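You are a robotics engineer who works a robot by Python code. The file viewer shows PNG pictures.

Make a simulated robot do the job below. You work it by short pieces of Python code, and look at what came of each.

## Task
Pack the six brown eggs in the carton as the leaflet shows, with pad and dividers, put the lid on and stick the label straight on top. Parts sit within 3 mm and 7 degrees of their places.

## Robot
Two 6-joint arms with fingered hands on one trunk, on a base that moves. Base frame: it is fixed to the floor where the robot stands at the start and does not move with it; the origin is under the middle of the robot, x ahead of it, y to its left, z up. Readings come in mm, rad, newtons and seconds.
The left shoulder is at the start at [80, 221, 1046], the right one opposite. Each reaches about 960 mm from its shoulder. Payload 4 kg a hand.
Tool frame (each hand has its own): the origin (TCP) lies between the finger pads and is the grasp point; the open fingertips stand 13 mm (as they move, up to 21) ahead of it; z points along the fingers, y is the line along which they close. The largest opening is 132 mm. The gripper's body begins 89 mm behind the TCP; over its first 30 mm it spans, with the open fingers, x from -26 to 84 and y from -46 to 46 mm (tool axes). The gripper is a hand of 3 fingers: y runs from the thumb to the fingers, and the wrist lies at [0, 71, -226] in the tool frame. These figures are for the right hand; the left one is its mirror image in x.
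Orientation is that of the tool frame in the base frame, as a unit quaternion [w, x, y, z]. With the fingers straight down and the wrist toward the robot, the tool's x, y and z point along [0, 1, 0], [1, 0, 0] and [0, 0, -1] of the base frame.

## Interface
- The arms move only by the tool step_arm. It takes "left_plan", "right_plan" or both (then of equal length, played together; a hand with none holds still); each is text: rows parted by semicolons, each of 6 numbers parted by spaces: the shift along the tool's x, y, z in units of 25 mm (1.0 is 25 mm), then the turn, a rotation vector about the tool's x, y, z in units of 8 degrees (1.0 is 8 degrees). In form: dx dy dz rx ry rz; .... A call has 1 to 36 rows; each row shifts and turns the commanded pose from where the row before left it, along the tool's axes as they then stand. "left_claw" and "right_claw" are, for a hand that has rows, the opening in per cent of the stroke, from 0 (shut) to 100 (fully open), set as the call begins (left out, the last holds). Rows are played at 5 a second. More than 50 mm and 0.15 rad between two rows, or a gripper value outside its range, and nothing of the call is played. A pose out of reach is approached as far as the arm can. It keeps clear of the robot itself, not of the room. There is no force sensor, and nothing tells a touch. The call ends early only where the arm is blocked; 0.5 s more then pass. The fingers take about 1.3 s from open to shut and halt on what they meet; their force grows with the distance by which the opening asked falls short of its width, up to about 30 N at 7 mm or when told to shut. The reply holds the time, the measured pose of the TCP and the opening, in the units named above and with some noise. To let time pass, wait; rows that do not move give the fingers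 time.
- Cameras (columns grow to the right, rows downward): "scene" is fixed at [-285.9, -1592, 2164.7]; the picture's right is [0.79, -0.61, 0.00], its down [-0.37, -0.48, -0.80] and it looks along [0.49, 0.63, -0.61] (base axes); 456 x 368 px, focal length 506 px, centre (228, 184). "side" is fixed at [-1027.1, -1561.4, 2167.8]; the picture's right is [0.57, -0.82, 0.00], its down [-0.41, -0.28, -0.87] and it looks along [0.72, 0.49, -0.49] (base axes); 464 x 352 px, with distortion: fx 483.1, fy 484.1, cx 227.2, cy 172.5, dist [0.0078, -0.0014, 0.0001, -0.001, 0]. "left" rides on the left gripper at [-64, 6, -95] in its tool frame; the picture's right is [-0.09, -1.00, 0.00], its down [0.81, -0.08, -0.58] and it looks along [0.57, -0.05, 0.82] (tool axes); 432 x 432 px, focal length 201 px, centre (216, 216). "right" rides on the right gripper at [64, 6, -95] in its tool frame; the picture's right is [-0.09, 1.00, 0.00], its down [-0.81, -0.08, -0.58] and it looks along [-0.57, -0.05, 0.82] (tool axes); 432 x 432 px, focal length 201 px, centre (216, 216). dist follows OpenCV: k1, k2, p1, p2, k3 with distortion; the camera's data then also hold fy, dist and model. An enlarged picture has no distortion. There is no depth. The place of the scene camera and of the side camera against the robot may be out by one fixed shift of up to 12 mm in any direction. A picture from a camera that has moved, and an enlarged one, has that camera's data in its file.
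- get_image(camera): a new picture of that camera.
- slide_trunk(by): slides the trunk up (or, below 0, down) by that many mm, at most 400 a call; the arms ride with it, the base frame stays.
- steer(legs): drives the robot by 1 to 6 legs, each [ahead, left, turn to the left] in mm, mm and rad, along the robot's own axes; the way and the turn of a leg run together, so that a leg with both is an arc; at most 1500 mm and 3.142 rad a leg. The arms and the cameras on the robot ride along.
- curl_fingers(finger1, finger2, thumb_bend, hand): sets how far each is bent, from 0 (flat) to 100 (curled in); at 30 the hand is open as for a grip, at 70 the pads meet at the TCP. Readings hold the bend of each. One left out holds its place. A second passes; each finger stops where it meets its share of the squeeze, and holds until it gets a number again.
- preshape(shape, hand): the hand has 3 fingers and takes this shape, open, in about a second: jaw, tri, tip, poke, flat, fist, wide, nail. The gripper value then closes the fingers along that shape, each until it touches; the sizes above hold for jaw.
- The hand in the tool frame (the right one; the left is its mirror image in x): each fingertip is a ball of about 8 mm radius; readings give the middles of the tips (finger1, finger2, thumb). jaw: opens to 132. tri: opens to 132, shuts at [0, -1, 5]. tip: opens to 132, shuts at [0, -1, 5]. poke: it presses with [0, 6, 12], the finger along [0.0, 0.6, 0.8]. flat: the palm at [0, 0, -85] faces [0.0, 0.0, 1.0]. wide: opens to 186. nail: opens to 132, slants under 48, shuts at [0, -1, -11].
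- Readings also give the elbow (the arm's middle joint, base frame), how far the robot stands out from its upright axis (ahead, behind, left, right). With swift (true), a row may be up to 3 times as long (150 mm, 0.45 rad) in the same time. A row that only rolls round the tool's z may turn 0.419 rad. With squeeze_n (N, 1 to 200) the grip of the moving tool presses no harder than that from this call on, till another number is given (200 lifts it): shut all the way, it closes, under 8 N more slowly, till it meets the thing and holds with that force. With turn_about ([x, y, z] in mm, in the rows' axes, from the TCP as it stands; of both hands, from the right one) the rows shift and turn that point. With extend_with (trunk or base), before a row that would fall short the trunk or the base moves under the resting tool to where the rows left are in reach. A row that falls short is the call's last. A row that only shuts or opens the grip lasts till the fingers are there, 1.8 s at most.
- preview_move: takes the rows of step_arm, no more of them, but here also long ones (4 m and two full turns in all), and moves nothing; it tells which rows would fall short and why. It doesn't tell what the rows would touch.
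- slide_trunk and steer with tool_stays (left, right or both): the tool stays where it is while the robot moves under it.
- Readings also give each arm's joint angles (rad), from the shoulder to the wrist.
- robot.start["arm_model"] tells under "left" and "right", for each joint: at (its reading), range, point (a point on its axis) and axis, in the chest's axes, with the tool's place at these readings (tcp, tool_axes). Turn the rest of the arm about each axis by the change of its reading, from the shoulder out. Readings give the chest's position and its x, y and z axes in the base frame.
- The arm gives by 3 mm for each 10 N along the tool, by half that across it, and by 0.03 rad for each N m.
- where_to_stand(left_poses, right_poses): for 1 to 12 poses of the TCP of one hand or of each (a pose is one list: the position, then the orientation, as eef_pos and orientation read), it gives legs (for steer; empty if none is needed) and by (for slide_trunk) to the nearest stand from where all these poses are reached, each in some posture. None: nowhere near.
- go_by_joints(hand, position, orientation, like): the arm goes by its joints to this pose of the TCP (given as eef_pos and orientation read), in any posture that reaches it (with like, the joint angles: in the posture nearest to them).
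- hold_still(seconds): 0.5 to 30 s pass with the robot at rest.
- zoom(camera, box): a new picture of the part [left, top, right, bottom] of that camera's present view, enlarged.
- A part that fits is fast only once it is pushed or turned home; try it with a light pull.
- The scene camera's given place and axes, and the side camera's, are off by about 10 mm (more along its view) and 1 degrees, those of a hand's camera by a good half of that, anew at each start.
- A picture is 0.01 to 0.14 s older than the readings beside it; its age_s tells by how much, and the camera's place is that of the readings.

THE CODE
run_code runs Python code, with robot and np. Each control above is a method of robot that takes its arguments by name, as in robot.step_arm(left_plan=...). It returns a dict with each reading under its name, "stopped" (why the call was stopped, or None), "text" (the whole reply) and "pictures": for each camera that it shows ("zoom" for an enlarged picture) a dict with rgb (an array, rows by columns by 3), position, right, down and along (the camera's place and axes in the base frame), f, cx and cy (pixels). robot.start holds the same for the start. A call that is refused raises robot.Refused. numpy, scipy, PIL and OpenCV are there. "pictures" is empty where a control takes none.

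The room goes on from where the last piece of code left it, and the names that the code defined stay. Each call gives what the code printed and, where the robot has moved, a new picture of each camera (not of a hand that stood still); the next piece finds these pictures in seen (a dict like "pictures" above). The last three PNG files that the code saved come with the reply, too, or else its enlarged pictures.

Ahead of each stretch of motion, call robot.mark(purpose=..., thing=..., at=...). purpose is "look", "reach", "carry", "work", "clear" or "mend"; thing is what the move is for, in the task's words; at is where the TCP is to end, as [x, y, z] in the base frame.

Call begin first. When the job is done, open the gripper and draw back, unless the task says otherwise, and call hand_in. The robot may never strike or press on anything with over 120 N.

Request:
begin()

```text
The code runs in /workdir/runs/start0.
time_s: 0.0
left_eef_pos: [281.5, 428.0, 501.4]
left_orientation: [-0.004, 0.685, 0.685, 0.248]
left_gripper_width: 132.0
left_shape: jaw
left_bend: [30.0, 30.0, 30.0]
left_fingertips: [[-12.4, 74.5, 5.1], [11.9, 74.7, 5.0], [-0.6, -74.3, 4.1]]
left_joint angles: [0.579, -0.405, 0.0, 2.194, -0.487, -1.89, -0.585]
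left_elbow: [-14.2, 157.0, 686.8]
right_eef_pos: [251.5, -229.1, 1098.1]
right_orientation: [0.0, 0.707, 0.707, -0.001]
right_gripper_width: 131.8
right_shape: jaw
right_bend: [30.0, 30.0, 30.0]
right_fingertips: [[11.3, 73.8, 5.3], [-11.8, 73.7, 4.5], [0.1, -74.9, 3.3]]
right_joint angles: [0.035, 1.367, 0.0, 2.288, 0.024, 1.932, -0.017]
right_elbow: [454.9, -235.3, 1008.6]
trunk travel left (down, up): [-299.0, 541.0]
robot x, y, heading: [-0.7, 1.6, 0.0]
stands out: [527.0, 290.0, 447.0, 295.0]
chest position: [2.0, -0.5, 1046.3]
chest axes: [[1.0, 0.0, -0.0018], [0.0, 1.0, 0.0], [0.0018, 0.0, 1.0]]
at 0 s; pictures: scene, right, left, side
```

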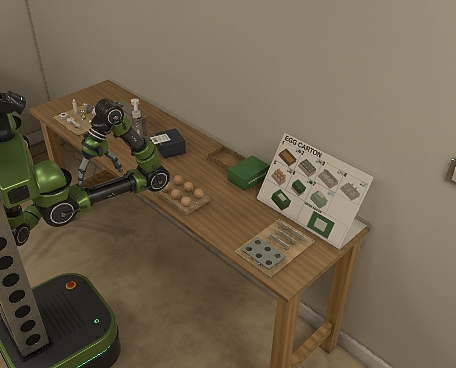

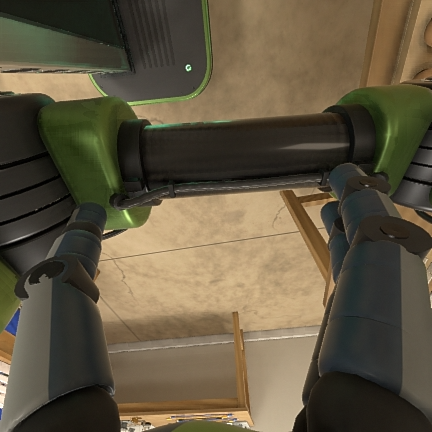

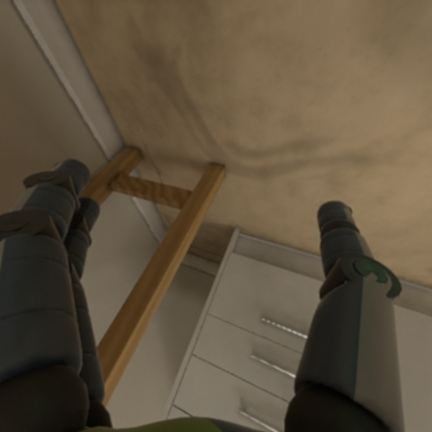

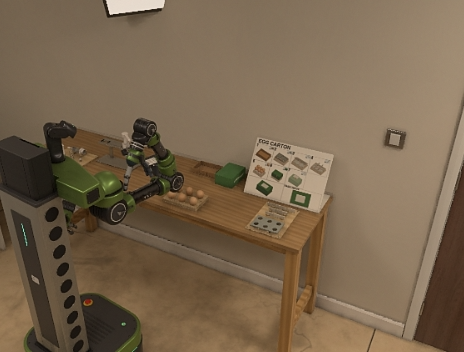

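```python
from PIL import Image
import json
def save(p,name):
    Image.fromarray(p['rgb']).save(name)
r=robot.zoom(camera="scene",box=[255,125,380,250])
print(r.keys()); 
z=r['pictures']['zoom']; print({k:v for k,v in z.items() if k!='rgb'}, z['rgb'].shape)
save(z,'a.png')
r=robot.zoom(camera="side",box=[240,125,340,225])
z=r['pictures']['zoom']; save(z,'b.png')
print(robot.start['arm_model'])
print(robot.start.keys())
```

```text
dict_keys(['stopped', 'text', '2.94 times; it has an f, cx and cy of its own', 'pictures'])
{'position': array([ -285.9, -1592. ,  2164.7]), 'right': array([ 0.7911, -0.6116,  0.    ]), 'down': array([-0.3708, -0.4797, -0.7952]), 'along': array([ 0.4864,  0.6291, -0.6063]), 'f': 1488.3, 'cx': -35.5, 'cy': 173.7, 'age_s': 0.096} (368, 456, 3)
{'left': {'at': [0.5791, -0.40509, 0.0, 2.19423, -0.48625, -1.89002, -0.58503], 'range': [[-1.8675, 1.8675], [-1.15192, 2.16421], [0.0, 0.0], [0.03491, 2.56563], [-2.86234, 2.86234], [-2.00713, 2.00713], [-3.00197, 3.00197]], 'point': [[78.0, 220.8, 103.9], [78.2, 220.8, 0.3], [41.2, 196.5, -103.2], [-15.7, 159.0, -359.5], [80.6, 222.0, -372.7], [270.5, 346.2, -322.0], [246.4, 367.4, -384.1]], 'axis': [[-0.0018, 0.0, 1.0], [0.5472, -0.837, 0.0009], [0.0, 0.0, 0.0], [0.5472, -0.837, 0.0009], [-0.8168, -0.5342, -0.2179], [0.5693, -0.6846, -0.4553], [0.3456, -0.3032, 0.8881]], 'slides': [False, False, False, False, False, False, False], 'tcp': [280.2, 428.3, -543.5], 'tool_axes': [[-0.0627, 0.9368, 0.3442], [0.9394, -0.0611, 0.3374], [0.3371, 0.3445, -0.8762]]}, 'right': {'at': [0.03473, 1.36572, 0.0, 2.28865, 0.02391, 1.93173, -0.01815], 'range': [[-1.8675, 1.8675], [-1.15192, 2.16421], [0.0, 0.0], [0.03491, 2.56563], [-2.86234, 2.86234], [-2.00713, 2.00713], [-3.00197, 3.00197]], 'point': [[78.0, -220.9, 103.9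], [78.2, -220.9, 0.3], [188.3, -224.7, -22.4], [452.9, -233.9, -38.3], [432.1, -233.2, 75.7], [317.7, -229.2, 278.1], [272.8, -229.2, 224.4]], 'axis': [[0.0018, 0.0, -1.0], [-0.0348, -0.9994, -0.0001], [0.0, 0.0, 0.0], [-0.0348, -0.9994, -0.0001], [-0.4918, 0.017, 0.8705], [-0.014, -0.9998, 0.0117], [-0.6409, 0.0, -0.7676]], 'slides': [False, False, False, False, False, False, False], 'tcp': [247.5, -229.2, 52.4], 'tool_axes': [[0.0, 1.0, 0.0], [1.0, 0.0, 0.0025], [0.0025, 0.0, -1.0]]}}
dict_keys(['stopped', 'text', 'time_s', 'left_eef_pos', 'left_orientation', 'left_gripper_width', 'left_shape', 'left_bend', 'left_fingertips', 'left_joint angles', 'left_elbow', 'right_eef_pos', 'right_orientation', 'right_gripper_width', 'right_shape', 'right_bend', 'right_fingertips', 'right_joint angles', 'right_elbow', 'trunk travel left (down, up)', 'robot x, y, heading', 'stands out', 'chest position', 'chest axes', 'pictures', 'arm_model'])
at 0 s; pictures: a.png, b.png
```

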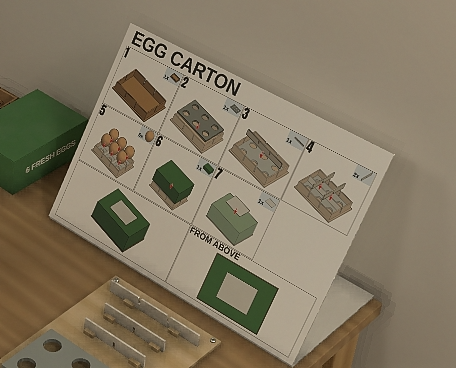

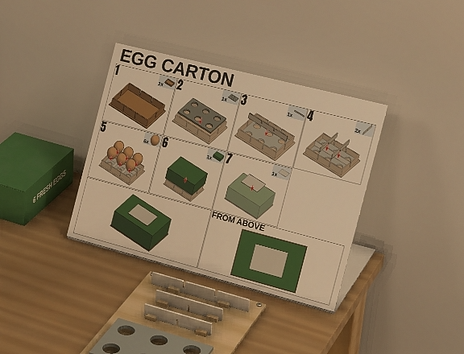

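```python
def Z(cam,box,name=None,scale=2):
    r=robot.zoom(camera=cam,box=box)
    z=r['pictures']['zoom']
    if name:
        im=Image.fromarray(z['rgb']); im=im.resize((im.width*scale,im.height*scale),Image.LANCZOS); im.save(name)
    return z
Z("scene",[275,138,335,190],'a.png')
Z("scene",[315,150,375,205],'b.png')
Z("scene",[262,170,342,240],'c.png')
```

```text
at 0 s; pictures: a.png, b.png, c.png
```

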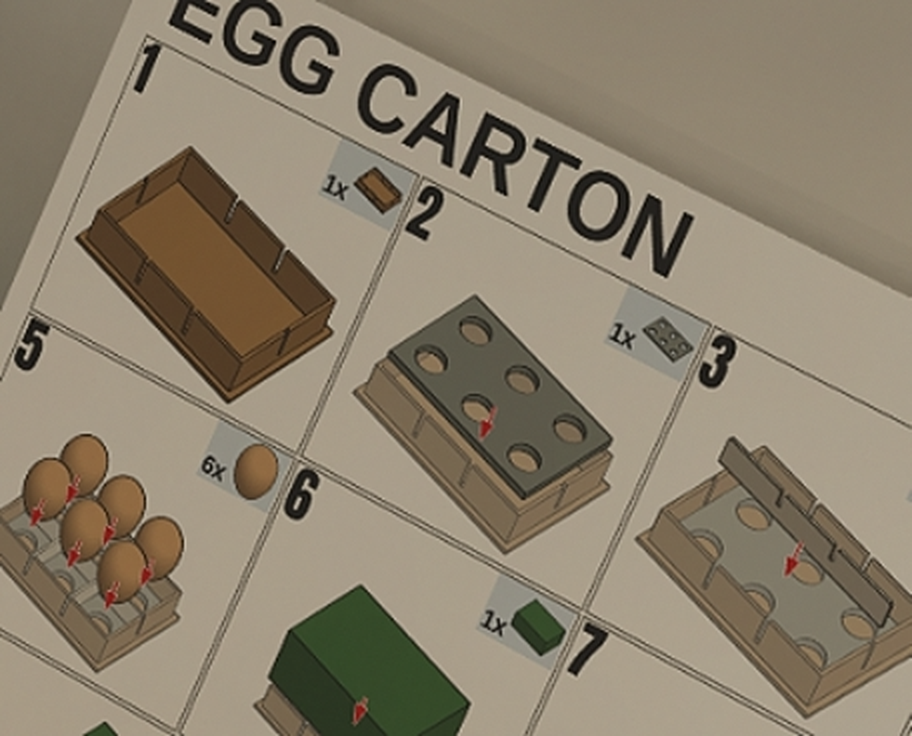

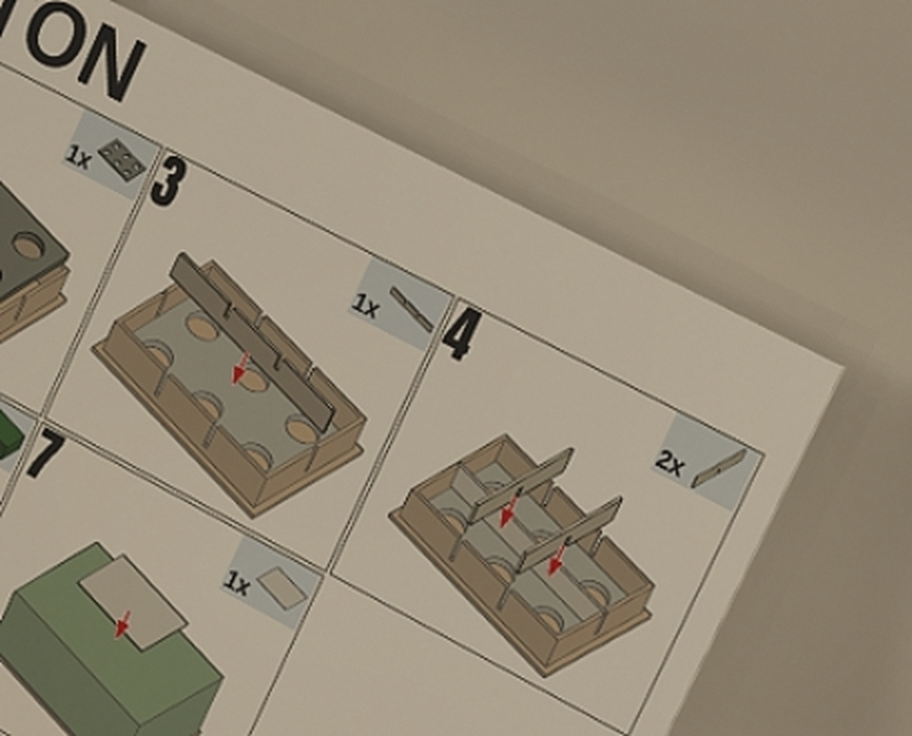

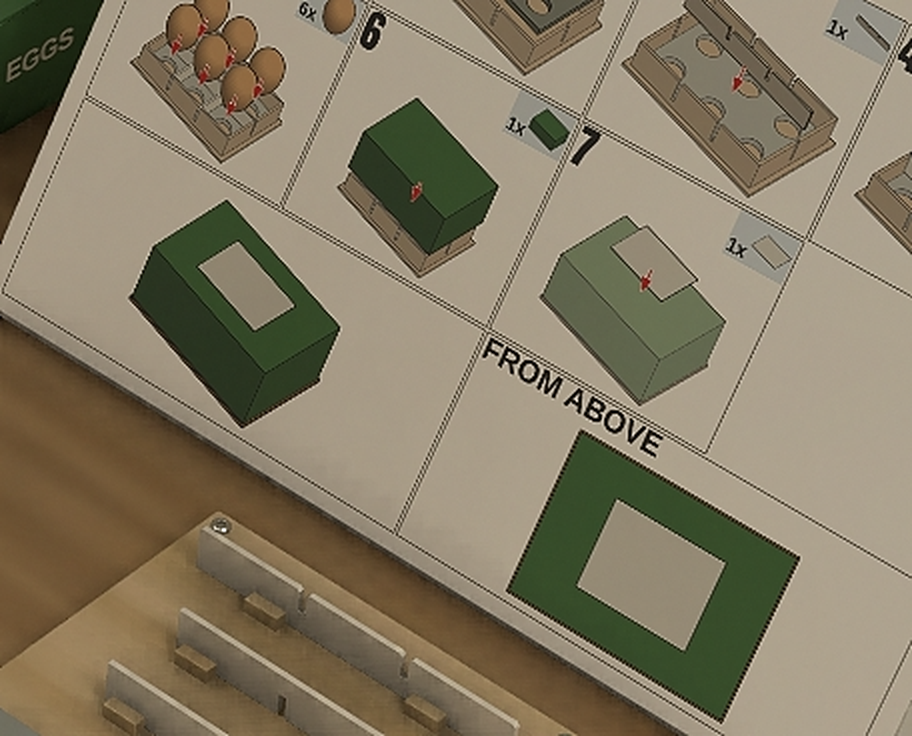

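```python
Z("scene",[200,135,276,196],'a.png')
Z("scene",[232,212,320,283],'b.png')
Z("scene",[145,160,221,221],'c.png')
```

```text
at 0 s; pictures: a.png, b.png, c.png
```

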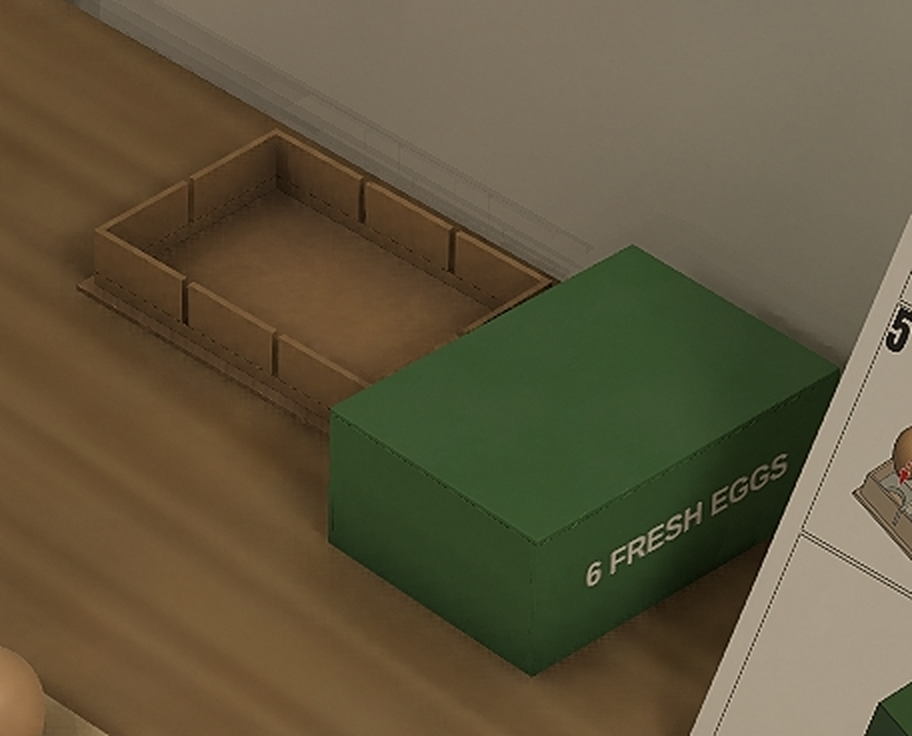

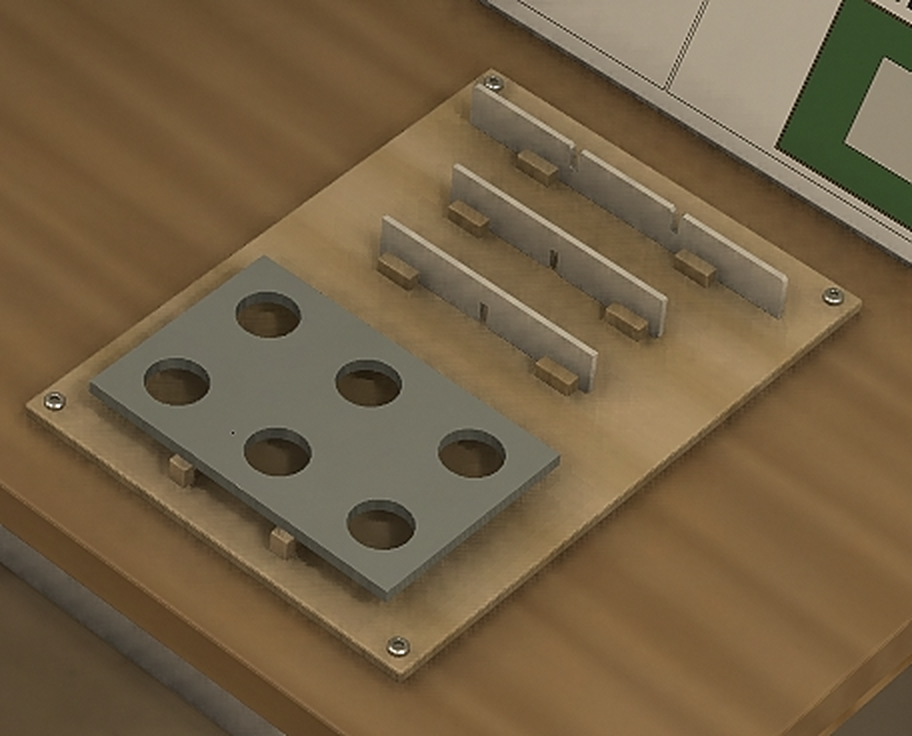

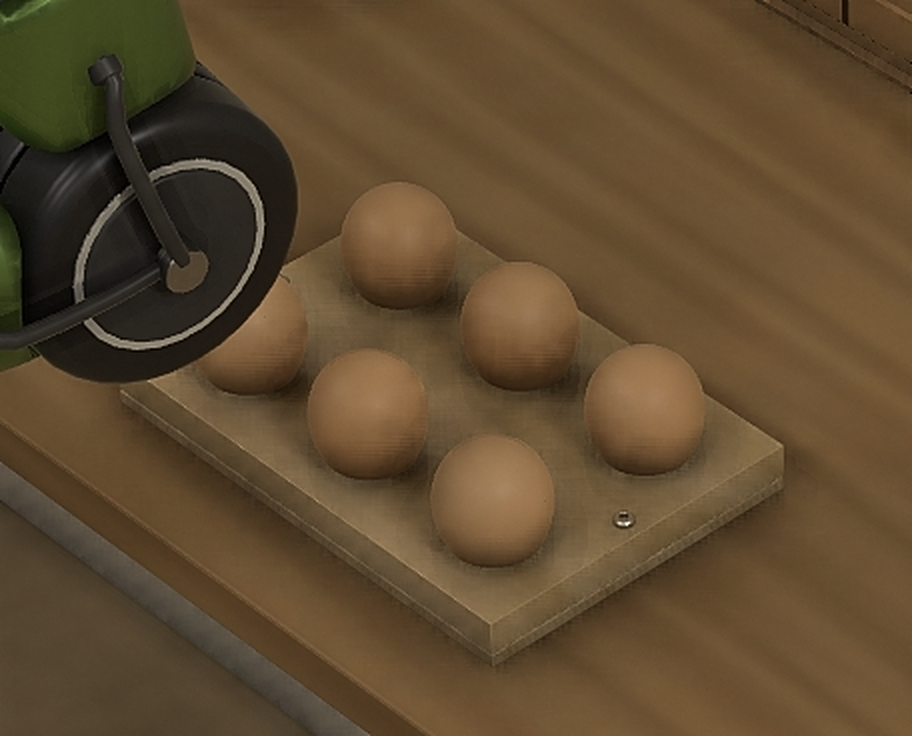

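```python
Z("scene",[130,110,206,171],'a.png')
Z("scene",[40,80,160,177],'b.png')
Z("side",[55,120,215,240],'c.png')
```

```text
at 0 s; pictures: a.png, b.png, c.png
```

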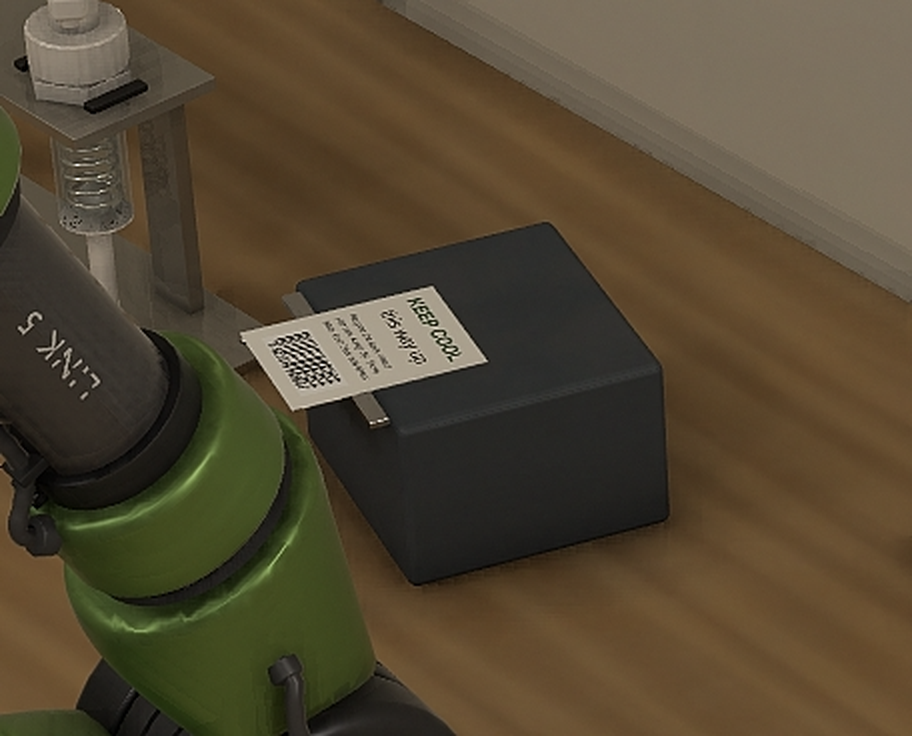

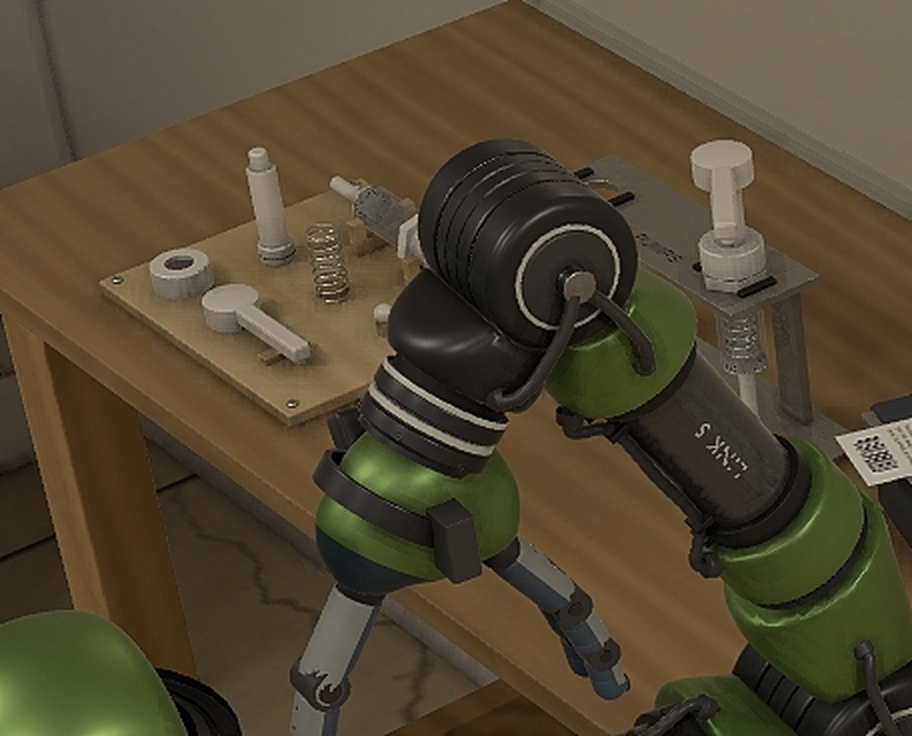

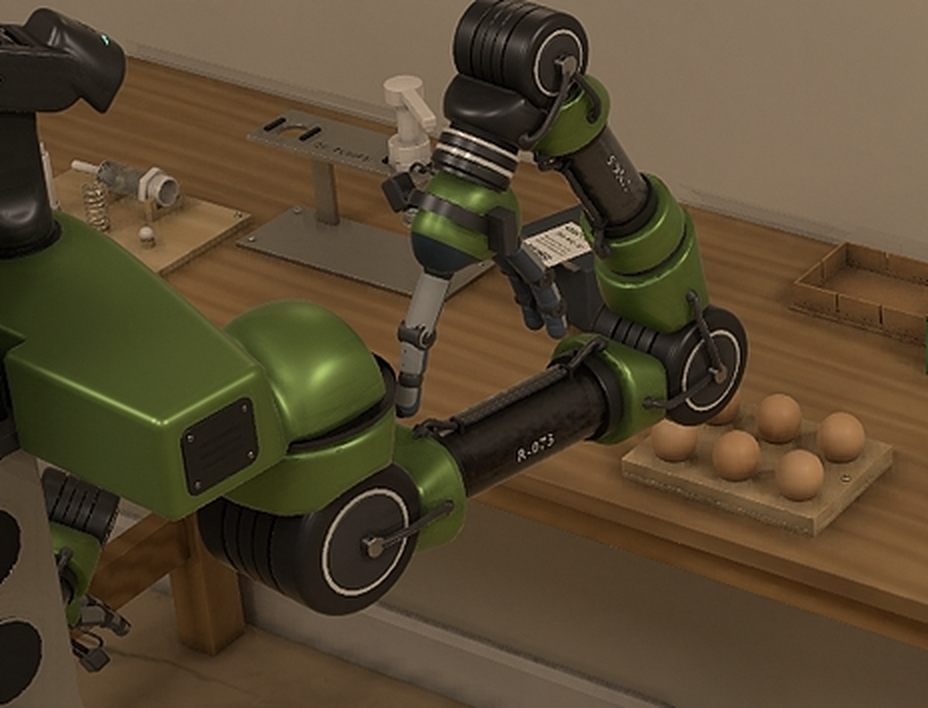

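```python
zs={}
zs['side_carton']=Z("side",[186,146,262,204],'a.png')
zs['side_kit']=Z("side",[236,190,312,248],'b.png')
zs['side_eggs']=Z("side",[142,165,218,223],'c.png')
for k,z in zs.items(): print(k,{a:b for a,b in z.items() if a!='rgb'},z['rgb'].shape)
```

```text
side_carton {'position': array([-1027.1, -1561.4,  2167.8]), 'right': array([ 0.5654, -0.8248,  0.    ]), 'down': array([-0.4056, -0.278 , -0.8708]), 'along': array([ 0.7183,  0.4923, -0.4917]), 'f': 2947.3, 'cx': 251.4, 'cy': 161.9, 'age_s': 0.074} (354, 464, 3)
side_kit {'position': array([-1027.1, -1561.4,  2167.8]), 'right': array([ 0.5654, -0.8248,  0.    ]), 'down': array([-0.4056, -0.278 , -0.8708]), 'along': array([ 0.7183,  0.4923, -0.4917]), 'f': 2950.5, 'cx': -53.9, 'cy': -106.1, 'age_s': 0.074} (354, 464, 3)
side_eggs {'position': array([-1027.1, -1561.4,  2167.8]), 'right': array([ 0.5654, -0.8248,  0.    ]), 'down': array([-0.4056, -0.278 , -0.8708]), 'along': array([ 0.7183,  0.4923, -0.4917]), 'f': 2953.7, 'cx': 520.3, 'cy': 46.0, 'age_s': 0.074} (354, 464, 3)
at 0 s; pictures: a.png, b.png, c.png
```

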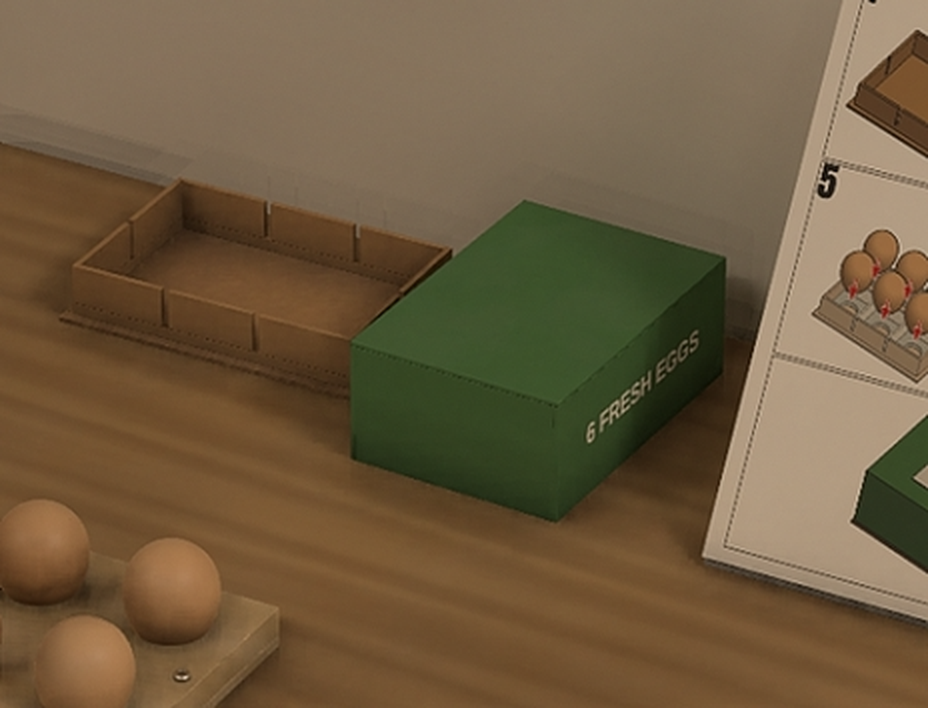

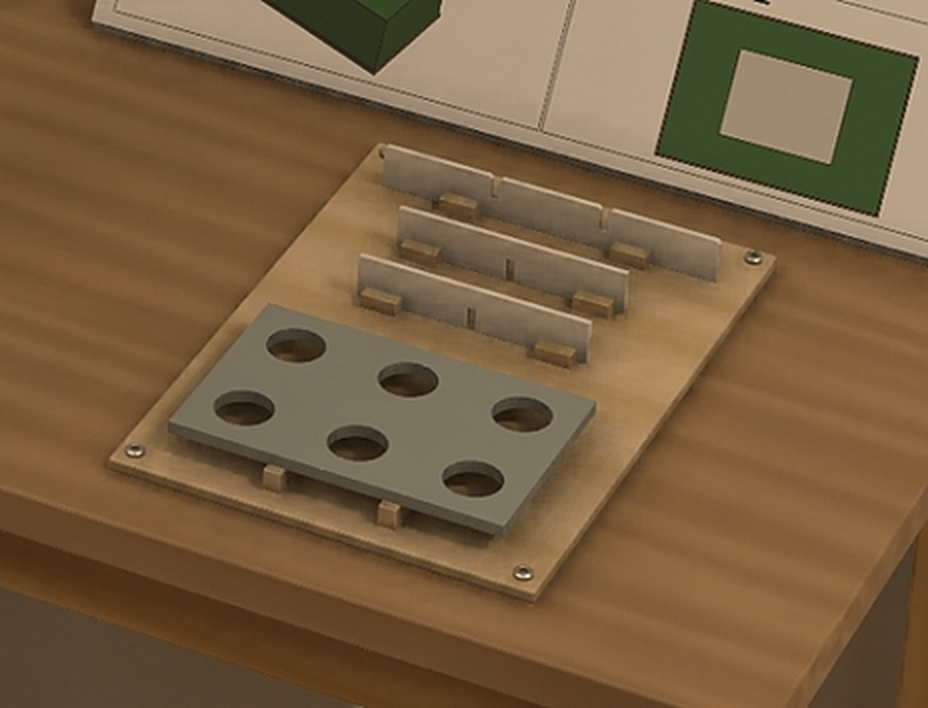

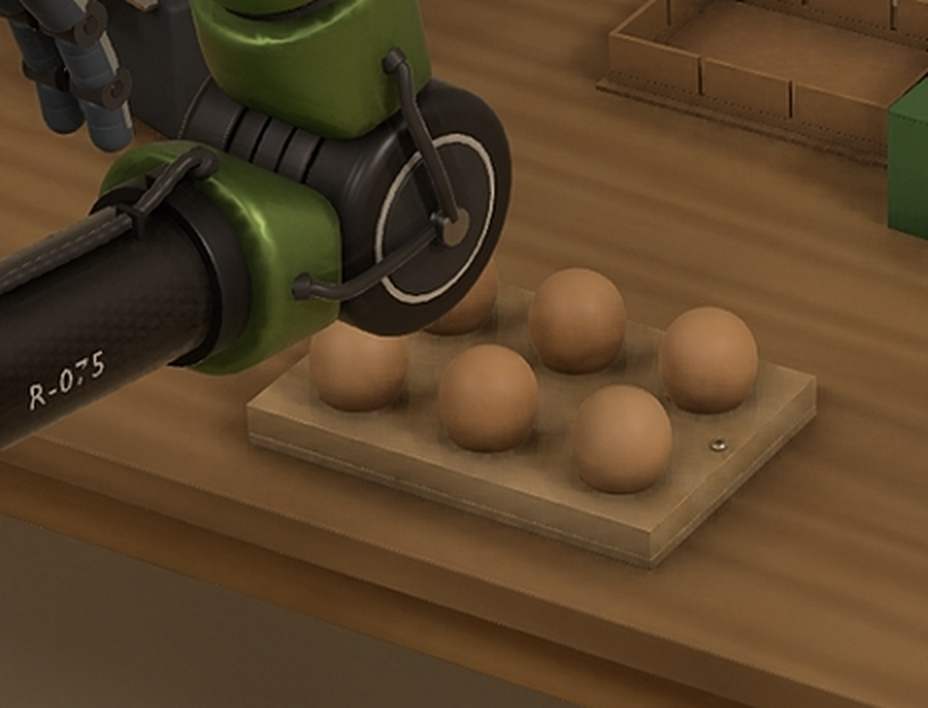

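```python
zs['sc_carton']=Z("scene",[200,135,276,196])
zs['sc_kit']=Z("scene",[232,212,320,283])
zs['sc_eggs']=Z("scene",[145,160,221,221])
zs['sc_label']=Z("scene",[130,110,206,171])
def ray(z,u,v,s=2):
    u=u/s; v=v/s
    d=np.array(z['along'])+np.array(z['right'])*(u-z['cx'])/z['f']+np.array(z['down'])*(v-z['cy'])/z['f']
    return np.array(z['position'],float), d/np.linalg.norm(d)
def tri(*rays):
    A=np.zeros((3,3)); b=np.zeros(3)
    for o,d in rays:
        M=np.eye(3)-np.outer(d,d); A+=M; b+=M@o
    p=np.linalg.solve(A,b)
    e=[np.linalg.norm(np.cross(p-o,d)) for o,d in rays]
    return p,max(e)
def onz(r,z):
    o,d=r; return o+d*(z-o[2])/d[2]
def proj(z,p,s=2):
    d=np.array(p,float)-z['position']
    w=d@z['along']
    return np.stack([s*(z['cx']+z['f']*(d@z['right'])/w), s*(z['cy']+z['f']*(d@z['down'])/w)],-1)
np.set_printoptions(precision=1,suppress=True,linewidth=150)
corr={
'carton_top_nearleft':('carton',(96,231),(74,265)),
'carton_top_farleft':('carton',(276,128),(180,179)),
'carton_top_farright':('carton',(556,282),(452,249)),
'carton_flange_nearleft':('carton',(77,287),(59,318)),
'lid_top_nl':('carton',(331,410),(351,342)),
'lid_top_nr':('carton',(540,542),(559,404)),
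'lid_top_fr':('carton',(840,369),(725,256)),
'lid_top_fl':('carton',(632,245),(526,200)),
'lid_bot_nr':('carton',(534,677),(557,521)),
'lid_bot_nl':('carton',(329,542),(351,459)),
'pad_fl':('kit',(265,255),(270,303)),
'pad_nl':('kit',(90,383),(169,420)),
'pad_nr':('kit',(388,591),(502,526)),
'pad_fr':('kit',(559,457),(596,401)),
'screw_nl':('kit',(54,400),(134,450)),
'screw_nr':('kit',(398,645),(523,572)),
'screw_fr':('kit',(833,295),(753,257)),
'long_l':('kit',(478,85),(386,145)),
'long_r':('kit',(786,277),(720,240)),
's2_l':('kit',(456,164),(401,206)),
's2_r':('kit',(666,298),(628,271)),
's1_l':('kit',(385,216),(361,255)),
's1_r':('kit',(597,353),(591,322)),
'eggtray_nr':('eggs',(492,624),(651,532)),
'eggtray_fr':('eggs',(783,446),(816,377)),
'eggscrew':('eggs',(623,518),(718,444)),
'egg_nr':('eggs',(492,501),(622,439)),
'egg_fr':('eggs',(645,409),(708,359)),
'egg_nm':('eggs',(368,414),(488,398)),
'egg_fm':('eggs',(520,326),(577,321)),
}
P0={}
for k,(g,a,b) in corr.items():
    p,e=tri(ray(zs['sc_'+g],*a),ray(zs['side_'+g],*b)); P0[k]=p
    print(k,p,round(e,1))
```

```text
carton_top_nearleft [776.6 -82.3 903.7] 17.4
carton_top_farleft [867.6 -72.5 906. ] 18.8
carton_top_farright [ 894.9 -205.6  897.3] 18.3
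carton_flange_nearleft [772.1 -75.8 876.7] 17.8
lid_top_nl [ 757.4 -249.   926.1] 17.2
lid_top_nr [ 771.4 -347.1  920.6] 17.4
lid_top_fr [ 911.8 -340.8  927.4] 17.9
lid_top_fl [ 896.9 -244.8  933.6] 18.4
lid_bot_nr [ 771.3 -346.1  862.1] 17.4
lid_bot_nl [ 758.8 -246.5  866.3] 17.7
pad_fl [ 635.7 -589.5  866.9] 16.6
pad_nl [ 547.8 -598.7  865.2] 15.4
pad_nr [ 571.5 -729.6  855.7] 15.9
pad_fr [ 654.6 -723.5  861.9] 16.3
screw_nl [ 541.8 -586.7  850.4] 16.0
screw_nr [ 566.1 -741.9  843.2] 16.2
screw_fr [ 794.7 -718.4  850.2] 18.1
long_l [ 751.6 -573.9  873.5] 17.1
long_r [ 773.2 -713.7  868.3] 17.8
s2_l [ 716.5 -601.   873.2] 17.2
s2_r [ 732.1 -694.9  868.6] 17.2
s1_l [ 679.3 -604.5  871.4] 17.1
s1_r [ 696.  -698.2  866. ] 17.1
eggtray_nr [ 500.5 -316.9  874. ] 15.9
eggtray_fr [ 625.5 -306.   878.7] 16.6
eggscrew [ 561.6 -304.   878.7] 16.3
egg_nr [ 521.7 -287.1  895.7] 15.7
egg_fr [ 587.9 -279.9  897. ] 16.0
egg_nm [ 513.7 -225.1  897. ] 15.6
egg_fm [ 578.9 -219.1  898.9] 16.1
at 0 s; pictures: 017_zoom.png, 018_zoom.png, 019_zoom.png
```

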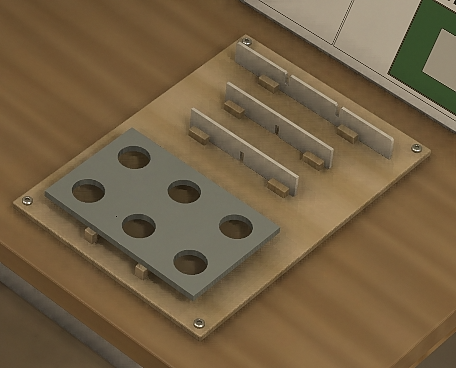

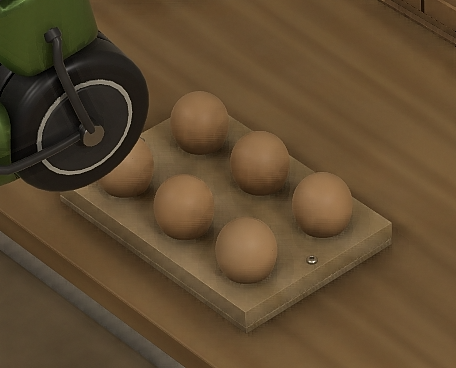

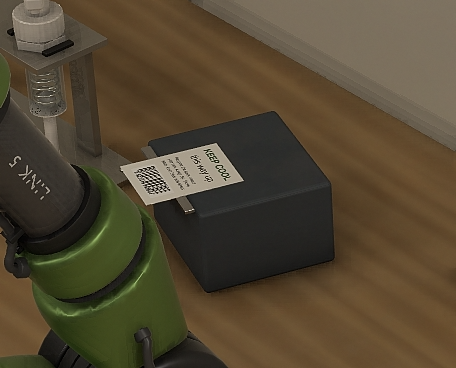

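```python
zs['sc_hand0']=Z("scene",[62,132,138,193],'a.png')
zs['side_hand0']=Z("side",[105,140,181,198],'b.png')
zs['sc_left0']=Z("scene",[0,180,152,302],'c.png')
```

```text
at 0 s; pictures: a.png, b.png, c.png
```

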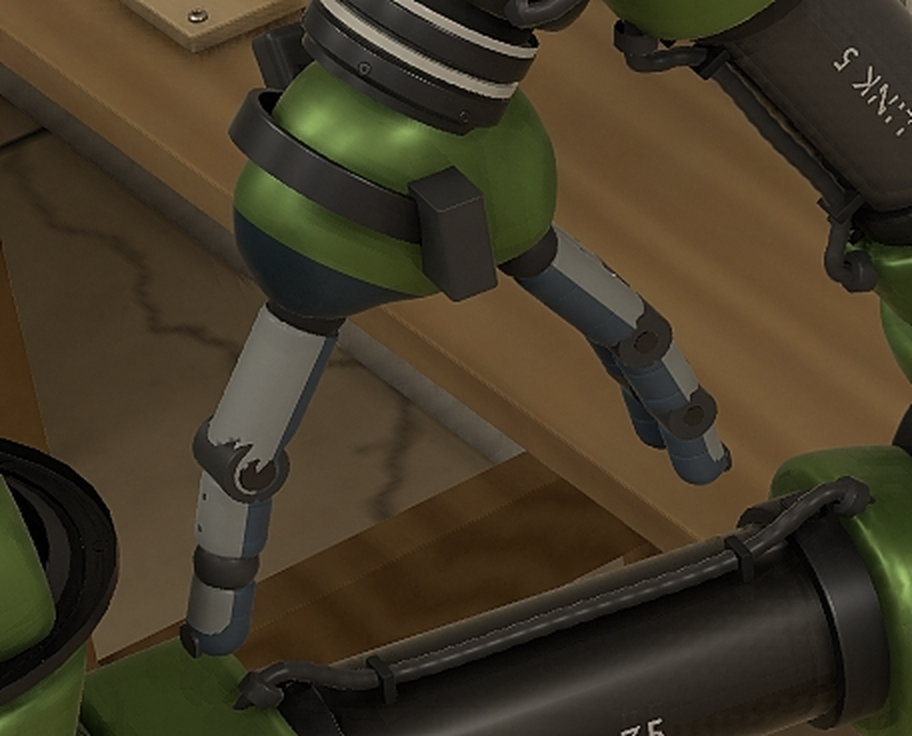

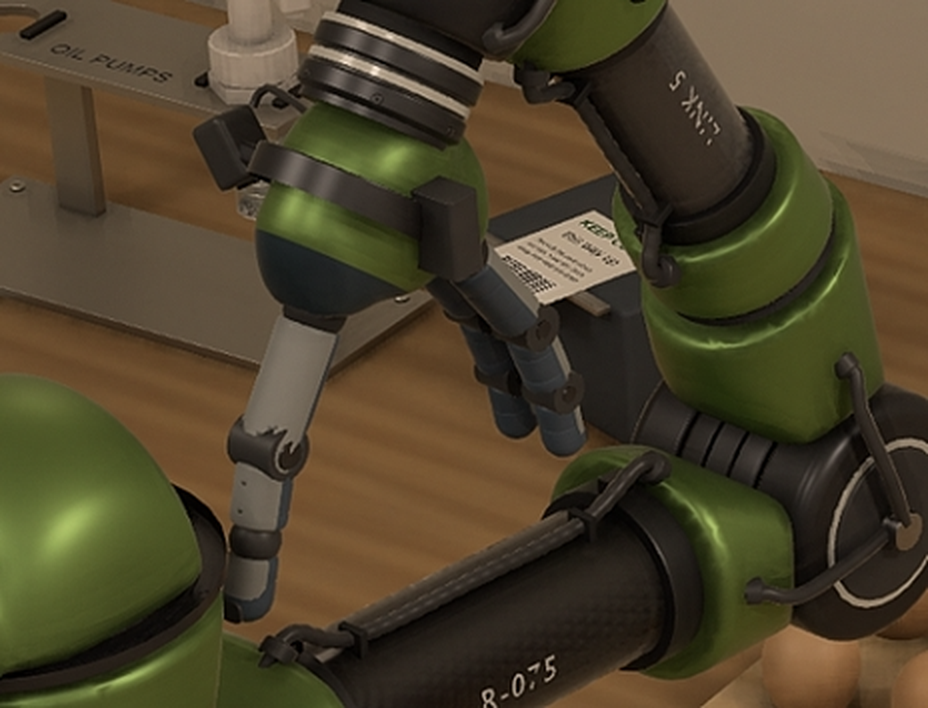

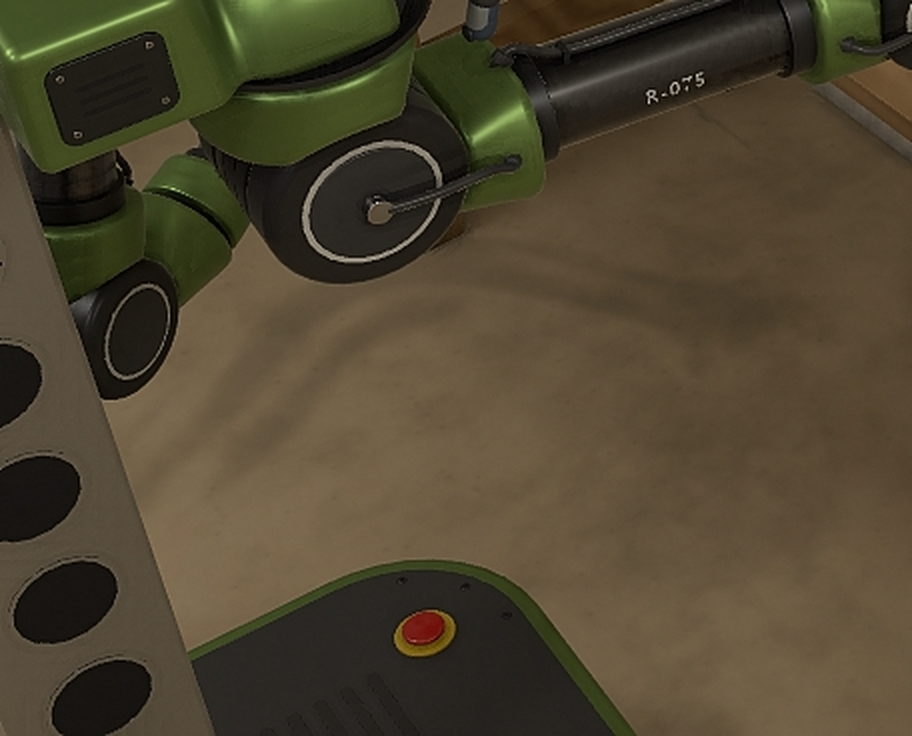

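```python
zs['sc_tabR']=Z("scene",[240,215,392,338],'a.png')
zs['side_tabR']=Z("side",[220,180,372,296],'b.png')
zs['side_base']=Z("side",[0,150,250,340],'c.png')
```

```text
at 0 s; pictures: a.png, b.png, c.png
```

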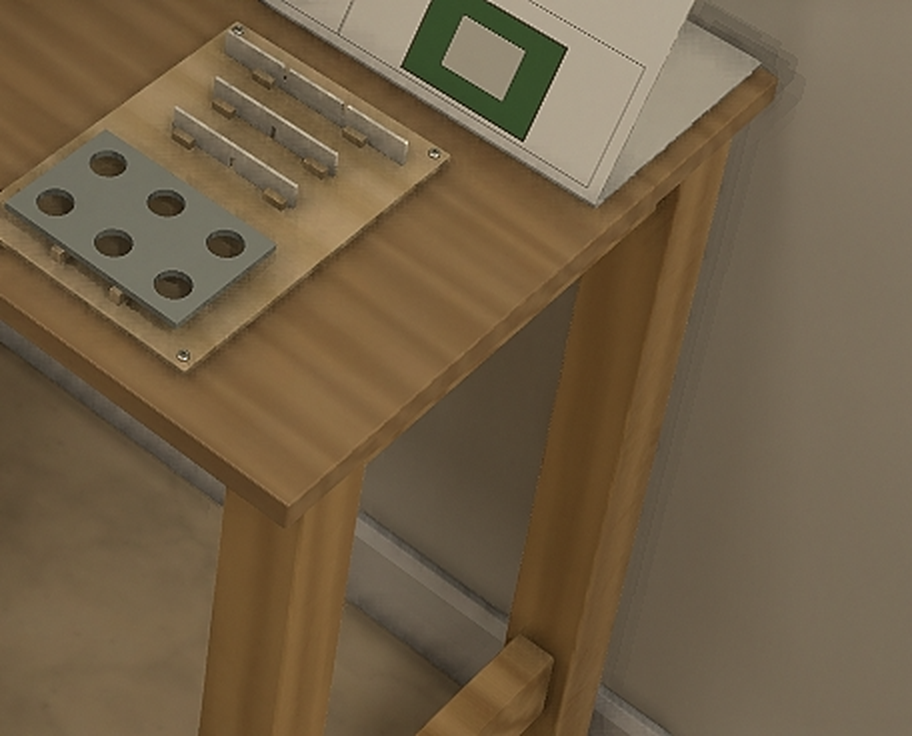

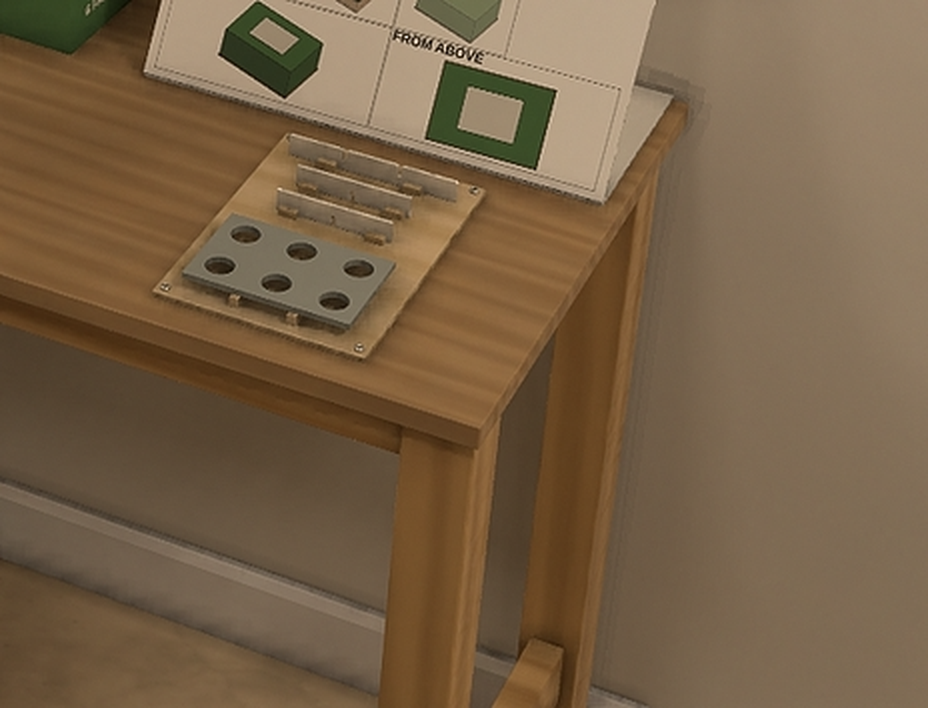

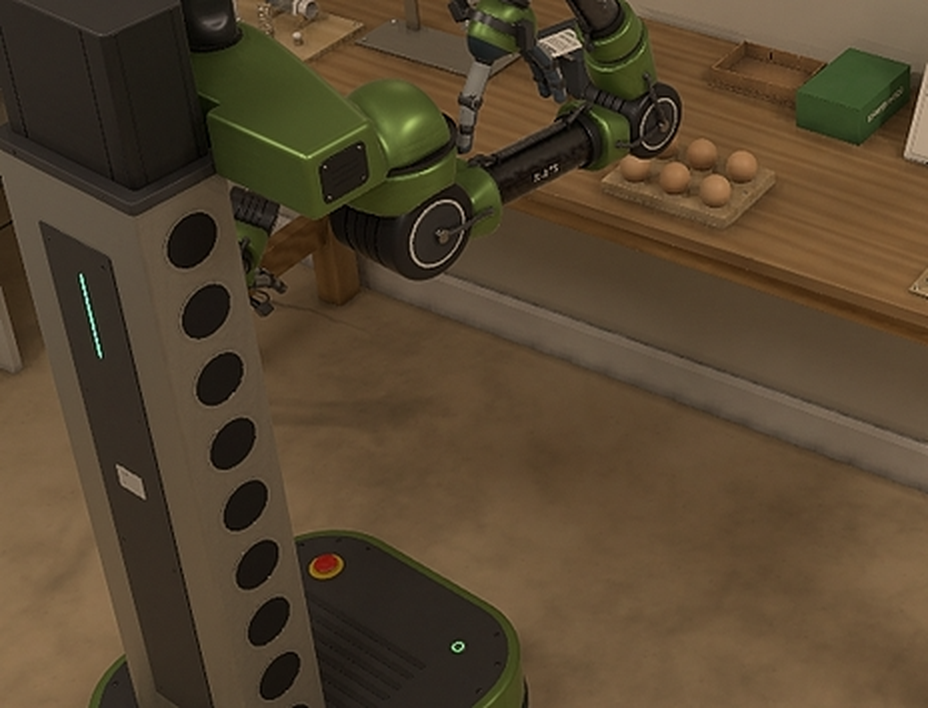

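```python
from scipy.spatial.transform import Rotation as Rot
from scipy.optimize import least_squares
def q2R(q): return Rot.from_quat([q[1],q[2],q[3],q[0]]).as_matrix()
def R2q(R):
    x=Rot.from_matrix(R).as_quat(); return [x[3],x[0],x[1],x[2]]
S=robot.start
def tips(r,h='right'):
    R=q2R(r[h+'_orientation']); return np.array(r[h+'_eef_pos'])+np.array(r[h+'_fingertips'])@R.T
T0=tips(S); print(T0)
def adj(z,d):
    # d: rotvec (cam axes) 3, shift (cam axes) 3
    C=np.stack([z['right'],z['down'],z['along']],1).astype(float)
    U,_,Vt=np.linalg.svd(C); C=U@Vt
    C2=C@Rot.from_rotvec(d[:3]).as_matrix()
    o=dict(z); o['right'],o['down'],o['along']=C2[:,0],C2[:,1],C2[:,2]; o['position']=np.array(z['position'],float)+C@d[3:6]
    return o
corr['tab_nr']=('tabR',(288,505),(481,428))
corr['tab_fr']=('tabR',(776,76),(688,106))
corr['leaf_nr']=('tabR',(597,203),(605,200))
known=[('sc_hand0',(220,627),T0[2]),('sc_hand0',(698,459),T0[1]),('sc_hand0',(659,423),T0[0]),
('side_hand0',(248,600),T0[2]),('side_hand0',(563,433),T0[1]),('side_hand0',(515,416),T0[0])]
names=list(corr)
for k in names:
    if k not in P0:
        g,a,b=corr[k]; P0[k]=tri(ray(zs['sc_'+g],*a),ray(zs['side_'+g],*b))[0]
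level=[['pad_fl','pad_nl','pad_nr','pad_fr'],['lid_top_nl','lid_top_nr','lid_top_fr','lid_top_fl'],['screw_nl','screw_nr','screw_fr'],
['carton_top_nearleft','carton_top_farleft','carton_top_farright'],['tab_nr','tab_fr','lid_bot_nr','lid_bot_nl'],['long_l','long_r'],['s1_l','s1_r','s2_l','s2_r'],['egg_nr','egg_fr','egg_nm','egg_fm']]
def res(x):
    D={'sc':x[:6],'side':x[6:12]}; P=dict(zip(names,x[12:].reshape(-1,3)))
    A={k:adj(z,D[k.split('_')[0]]) for k,z in zs.items()}
    r=[]
    for k,(g,a,b) in corr.items():
        r+=list((proj(A['sc_'+g],P[k])-a)/1.5); r+=list((proj(A['side_'+g],P[k])-b)/1.5)
    for zn,uv,p in known: r+=list((proj(A[zn],p)-uv)/4)
    for L in level:
        zz=np.array([P[k][2] for k in L]); r+=list((zz-zz.mean())/0.5)
    for a,b in [('lid_top_nl','lid_bot_nl'),('lid_top_nr','lid_bot_nr')]: r+=list((P[a]-P[b])[:2]/0.5)
    for d in D.values(): r+=list(d[:3]/0.012)+list(d[3:]/np.array([10,10,18]))
    return np.array(r)
x0=np.concatenate([np.zeros(12)]+[P0[k] for k in names])
sol=least_squares(res,x0,x_scale=np.r_[[.01]*3,[10]*3,[.01]*3,[10]*3,[1]*(len(x0)-12)])
print(sol.cost, np.degrees(sol.x[:3]),sol.x[3:6],np.degrees(sol.x[6:9]),sol.x[9:12])
DC={'scene':sol.x[:6],'side':sol.x[6:12]}
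P1=dict(zip(names,sol.x[12:].reshape(-1,3)))
cov=np.linalg.inv(sol.jac.T@sol.jac); sd=np.sqrt(np.diag(cov))[12:].reshape(-1,3)
for k,s in zip(names,sd): print(k,P1[k],s)
```

```text
[[ 325.3 -217.8 1092.7]
 [ 325.2 -240.9 1093.5]
 [ 176.6 -229.  1094.9]]
14.706955807716767 [-0.8  1.2  0.3] [ 1.4  3.3 -8.2] [-0.2  0.3 -0.4] [ 1.6 -2.5 -3.1]
carton_top_nearleft [858.2 -45.9 828.4] [6.1 5.9 4.5]
carton_top_farleft [956.7 -33.5 828.3] [6.8 6.3 4.5]
carton_top_farright [ 975.5 -181.2  828.1] [6.9 5.8 4.5]
carton_flange_nearleft [851.  -42.1 802.6] [6.2 6.1 4.7]
lid_top_nl [ 827.6 -227.8  861.8] [5.4 4.7 4. ]
lid_top_nr [ 836.1 -334.4  861.8] [5.5 4.5 4. ]
lid_top_fr [ 990.2 -322.8  861.9] [6.7 5.2 4. ]
lid_top_fl [ 982.1 -217.   862. ] [6.6 5.4 4. ]
lid_bot_nr [ 836.1 -334.3  801. ] [5.6 4.5 4.2]
lid_bot_nl [ 827.5 -227.7  801.1] [5.4 4.7 4.2]
pad_fl [ 678.7 -595.6  823.5] [4.7 3.6 3.7]
pad_nl [ 586.6 -605.5  823.6] [4.2 3.4 3.7]
pad_nr [ 602.5 -744.8  823.3] [4.7 3.6 3.7]
pad_fr [ 693.  -735.8  823.6] [5.3 3.8 3.7]
screw_nl [ 580.  -593.8  809.1] [4.3 3.5 3.9]
screw_nr [ 598.2 -756.6  809.1] [4.9 3.7 3.9]
screw_fr [ 839.4 -730.5  809. ] [6.3 4.3 4. ]
long_l [ 801.9 -577.9  826.1] [5.8 4.3 4.3]
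long_r [ 818.7 -724.4  826.2] [6.3 4.4 4.4]
s2_l [ 764.5 -606.1  827.1] [5.5 4.  4. ]
s2_r [ 775.9 -705.2  827.2] [5.8 4.1 4. ]
s1_l [ 724.5 -610.5  827.1] [5.2 3.9 4. ]
s1_r [ 736.3 -709.9  827.1] [5.6 4.  4. ]
eggtray_nr [ 549.3 -307.4  820. ] [3.6 3.6 3.6]
eggtray_fr [ 682.4 -293.6  820.6] [4.5 4.1 3.9]
eggscrew [ 614.6 -292.4  822.5] [4.  3.8 3.7]
egg_nr [ 574.  -273.8  839.2] [3.6 3.5 3.3]
egg_fr [ 643.9 -265.8  839.1] [4.  3.7 3.3]
egg_nm [ 567.1 -208.9  839.1] [3.5 3.6 3.3]
egg_fm [ 636.5 -201.4  839.1] [3.9 3.8 3.3]
tab_nr [ 573.7 -872.1  801.1] [5.3 4.  4.2]
tab_fr [1075.4 -816.7  801. ] [8.7 5.3 4.2]
leaf_nr [ 885.6 -826.   810.5] [8.5 5.3 6.3]
at 0 s; pictures: none, as the robot has not moved
```

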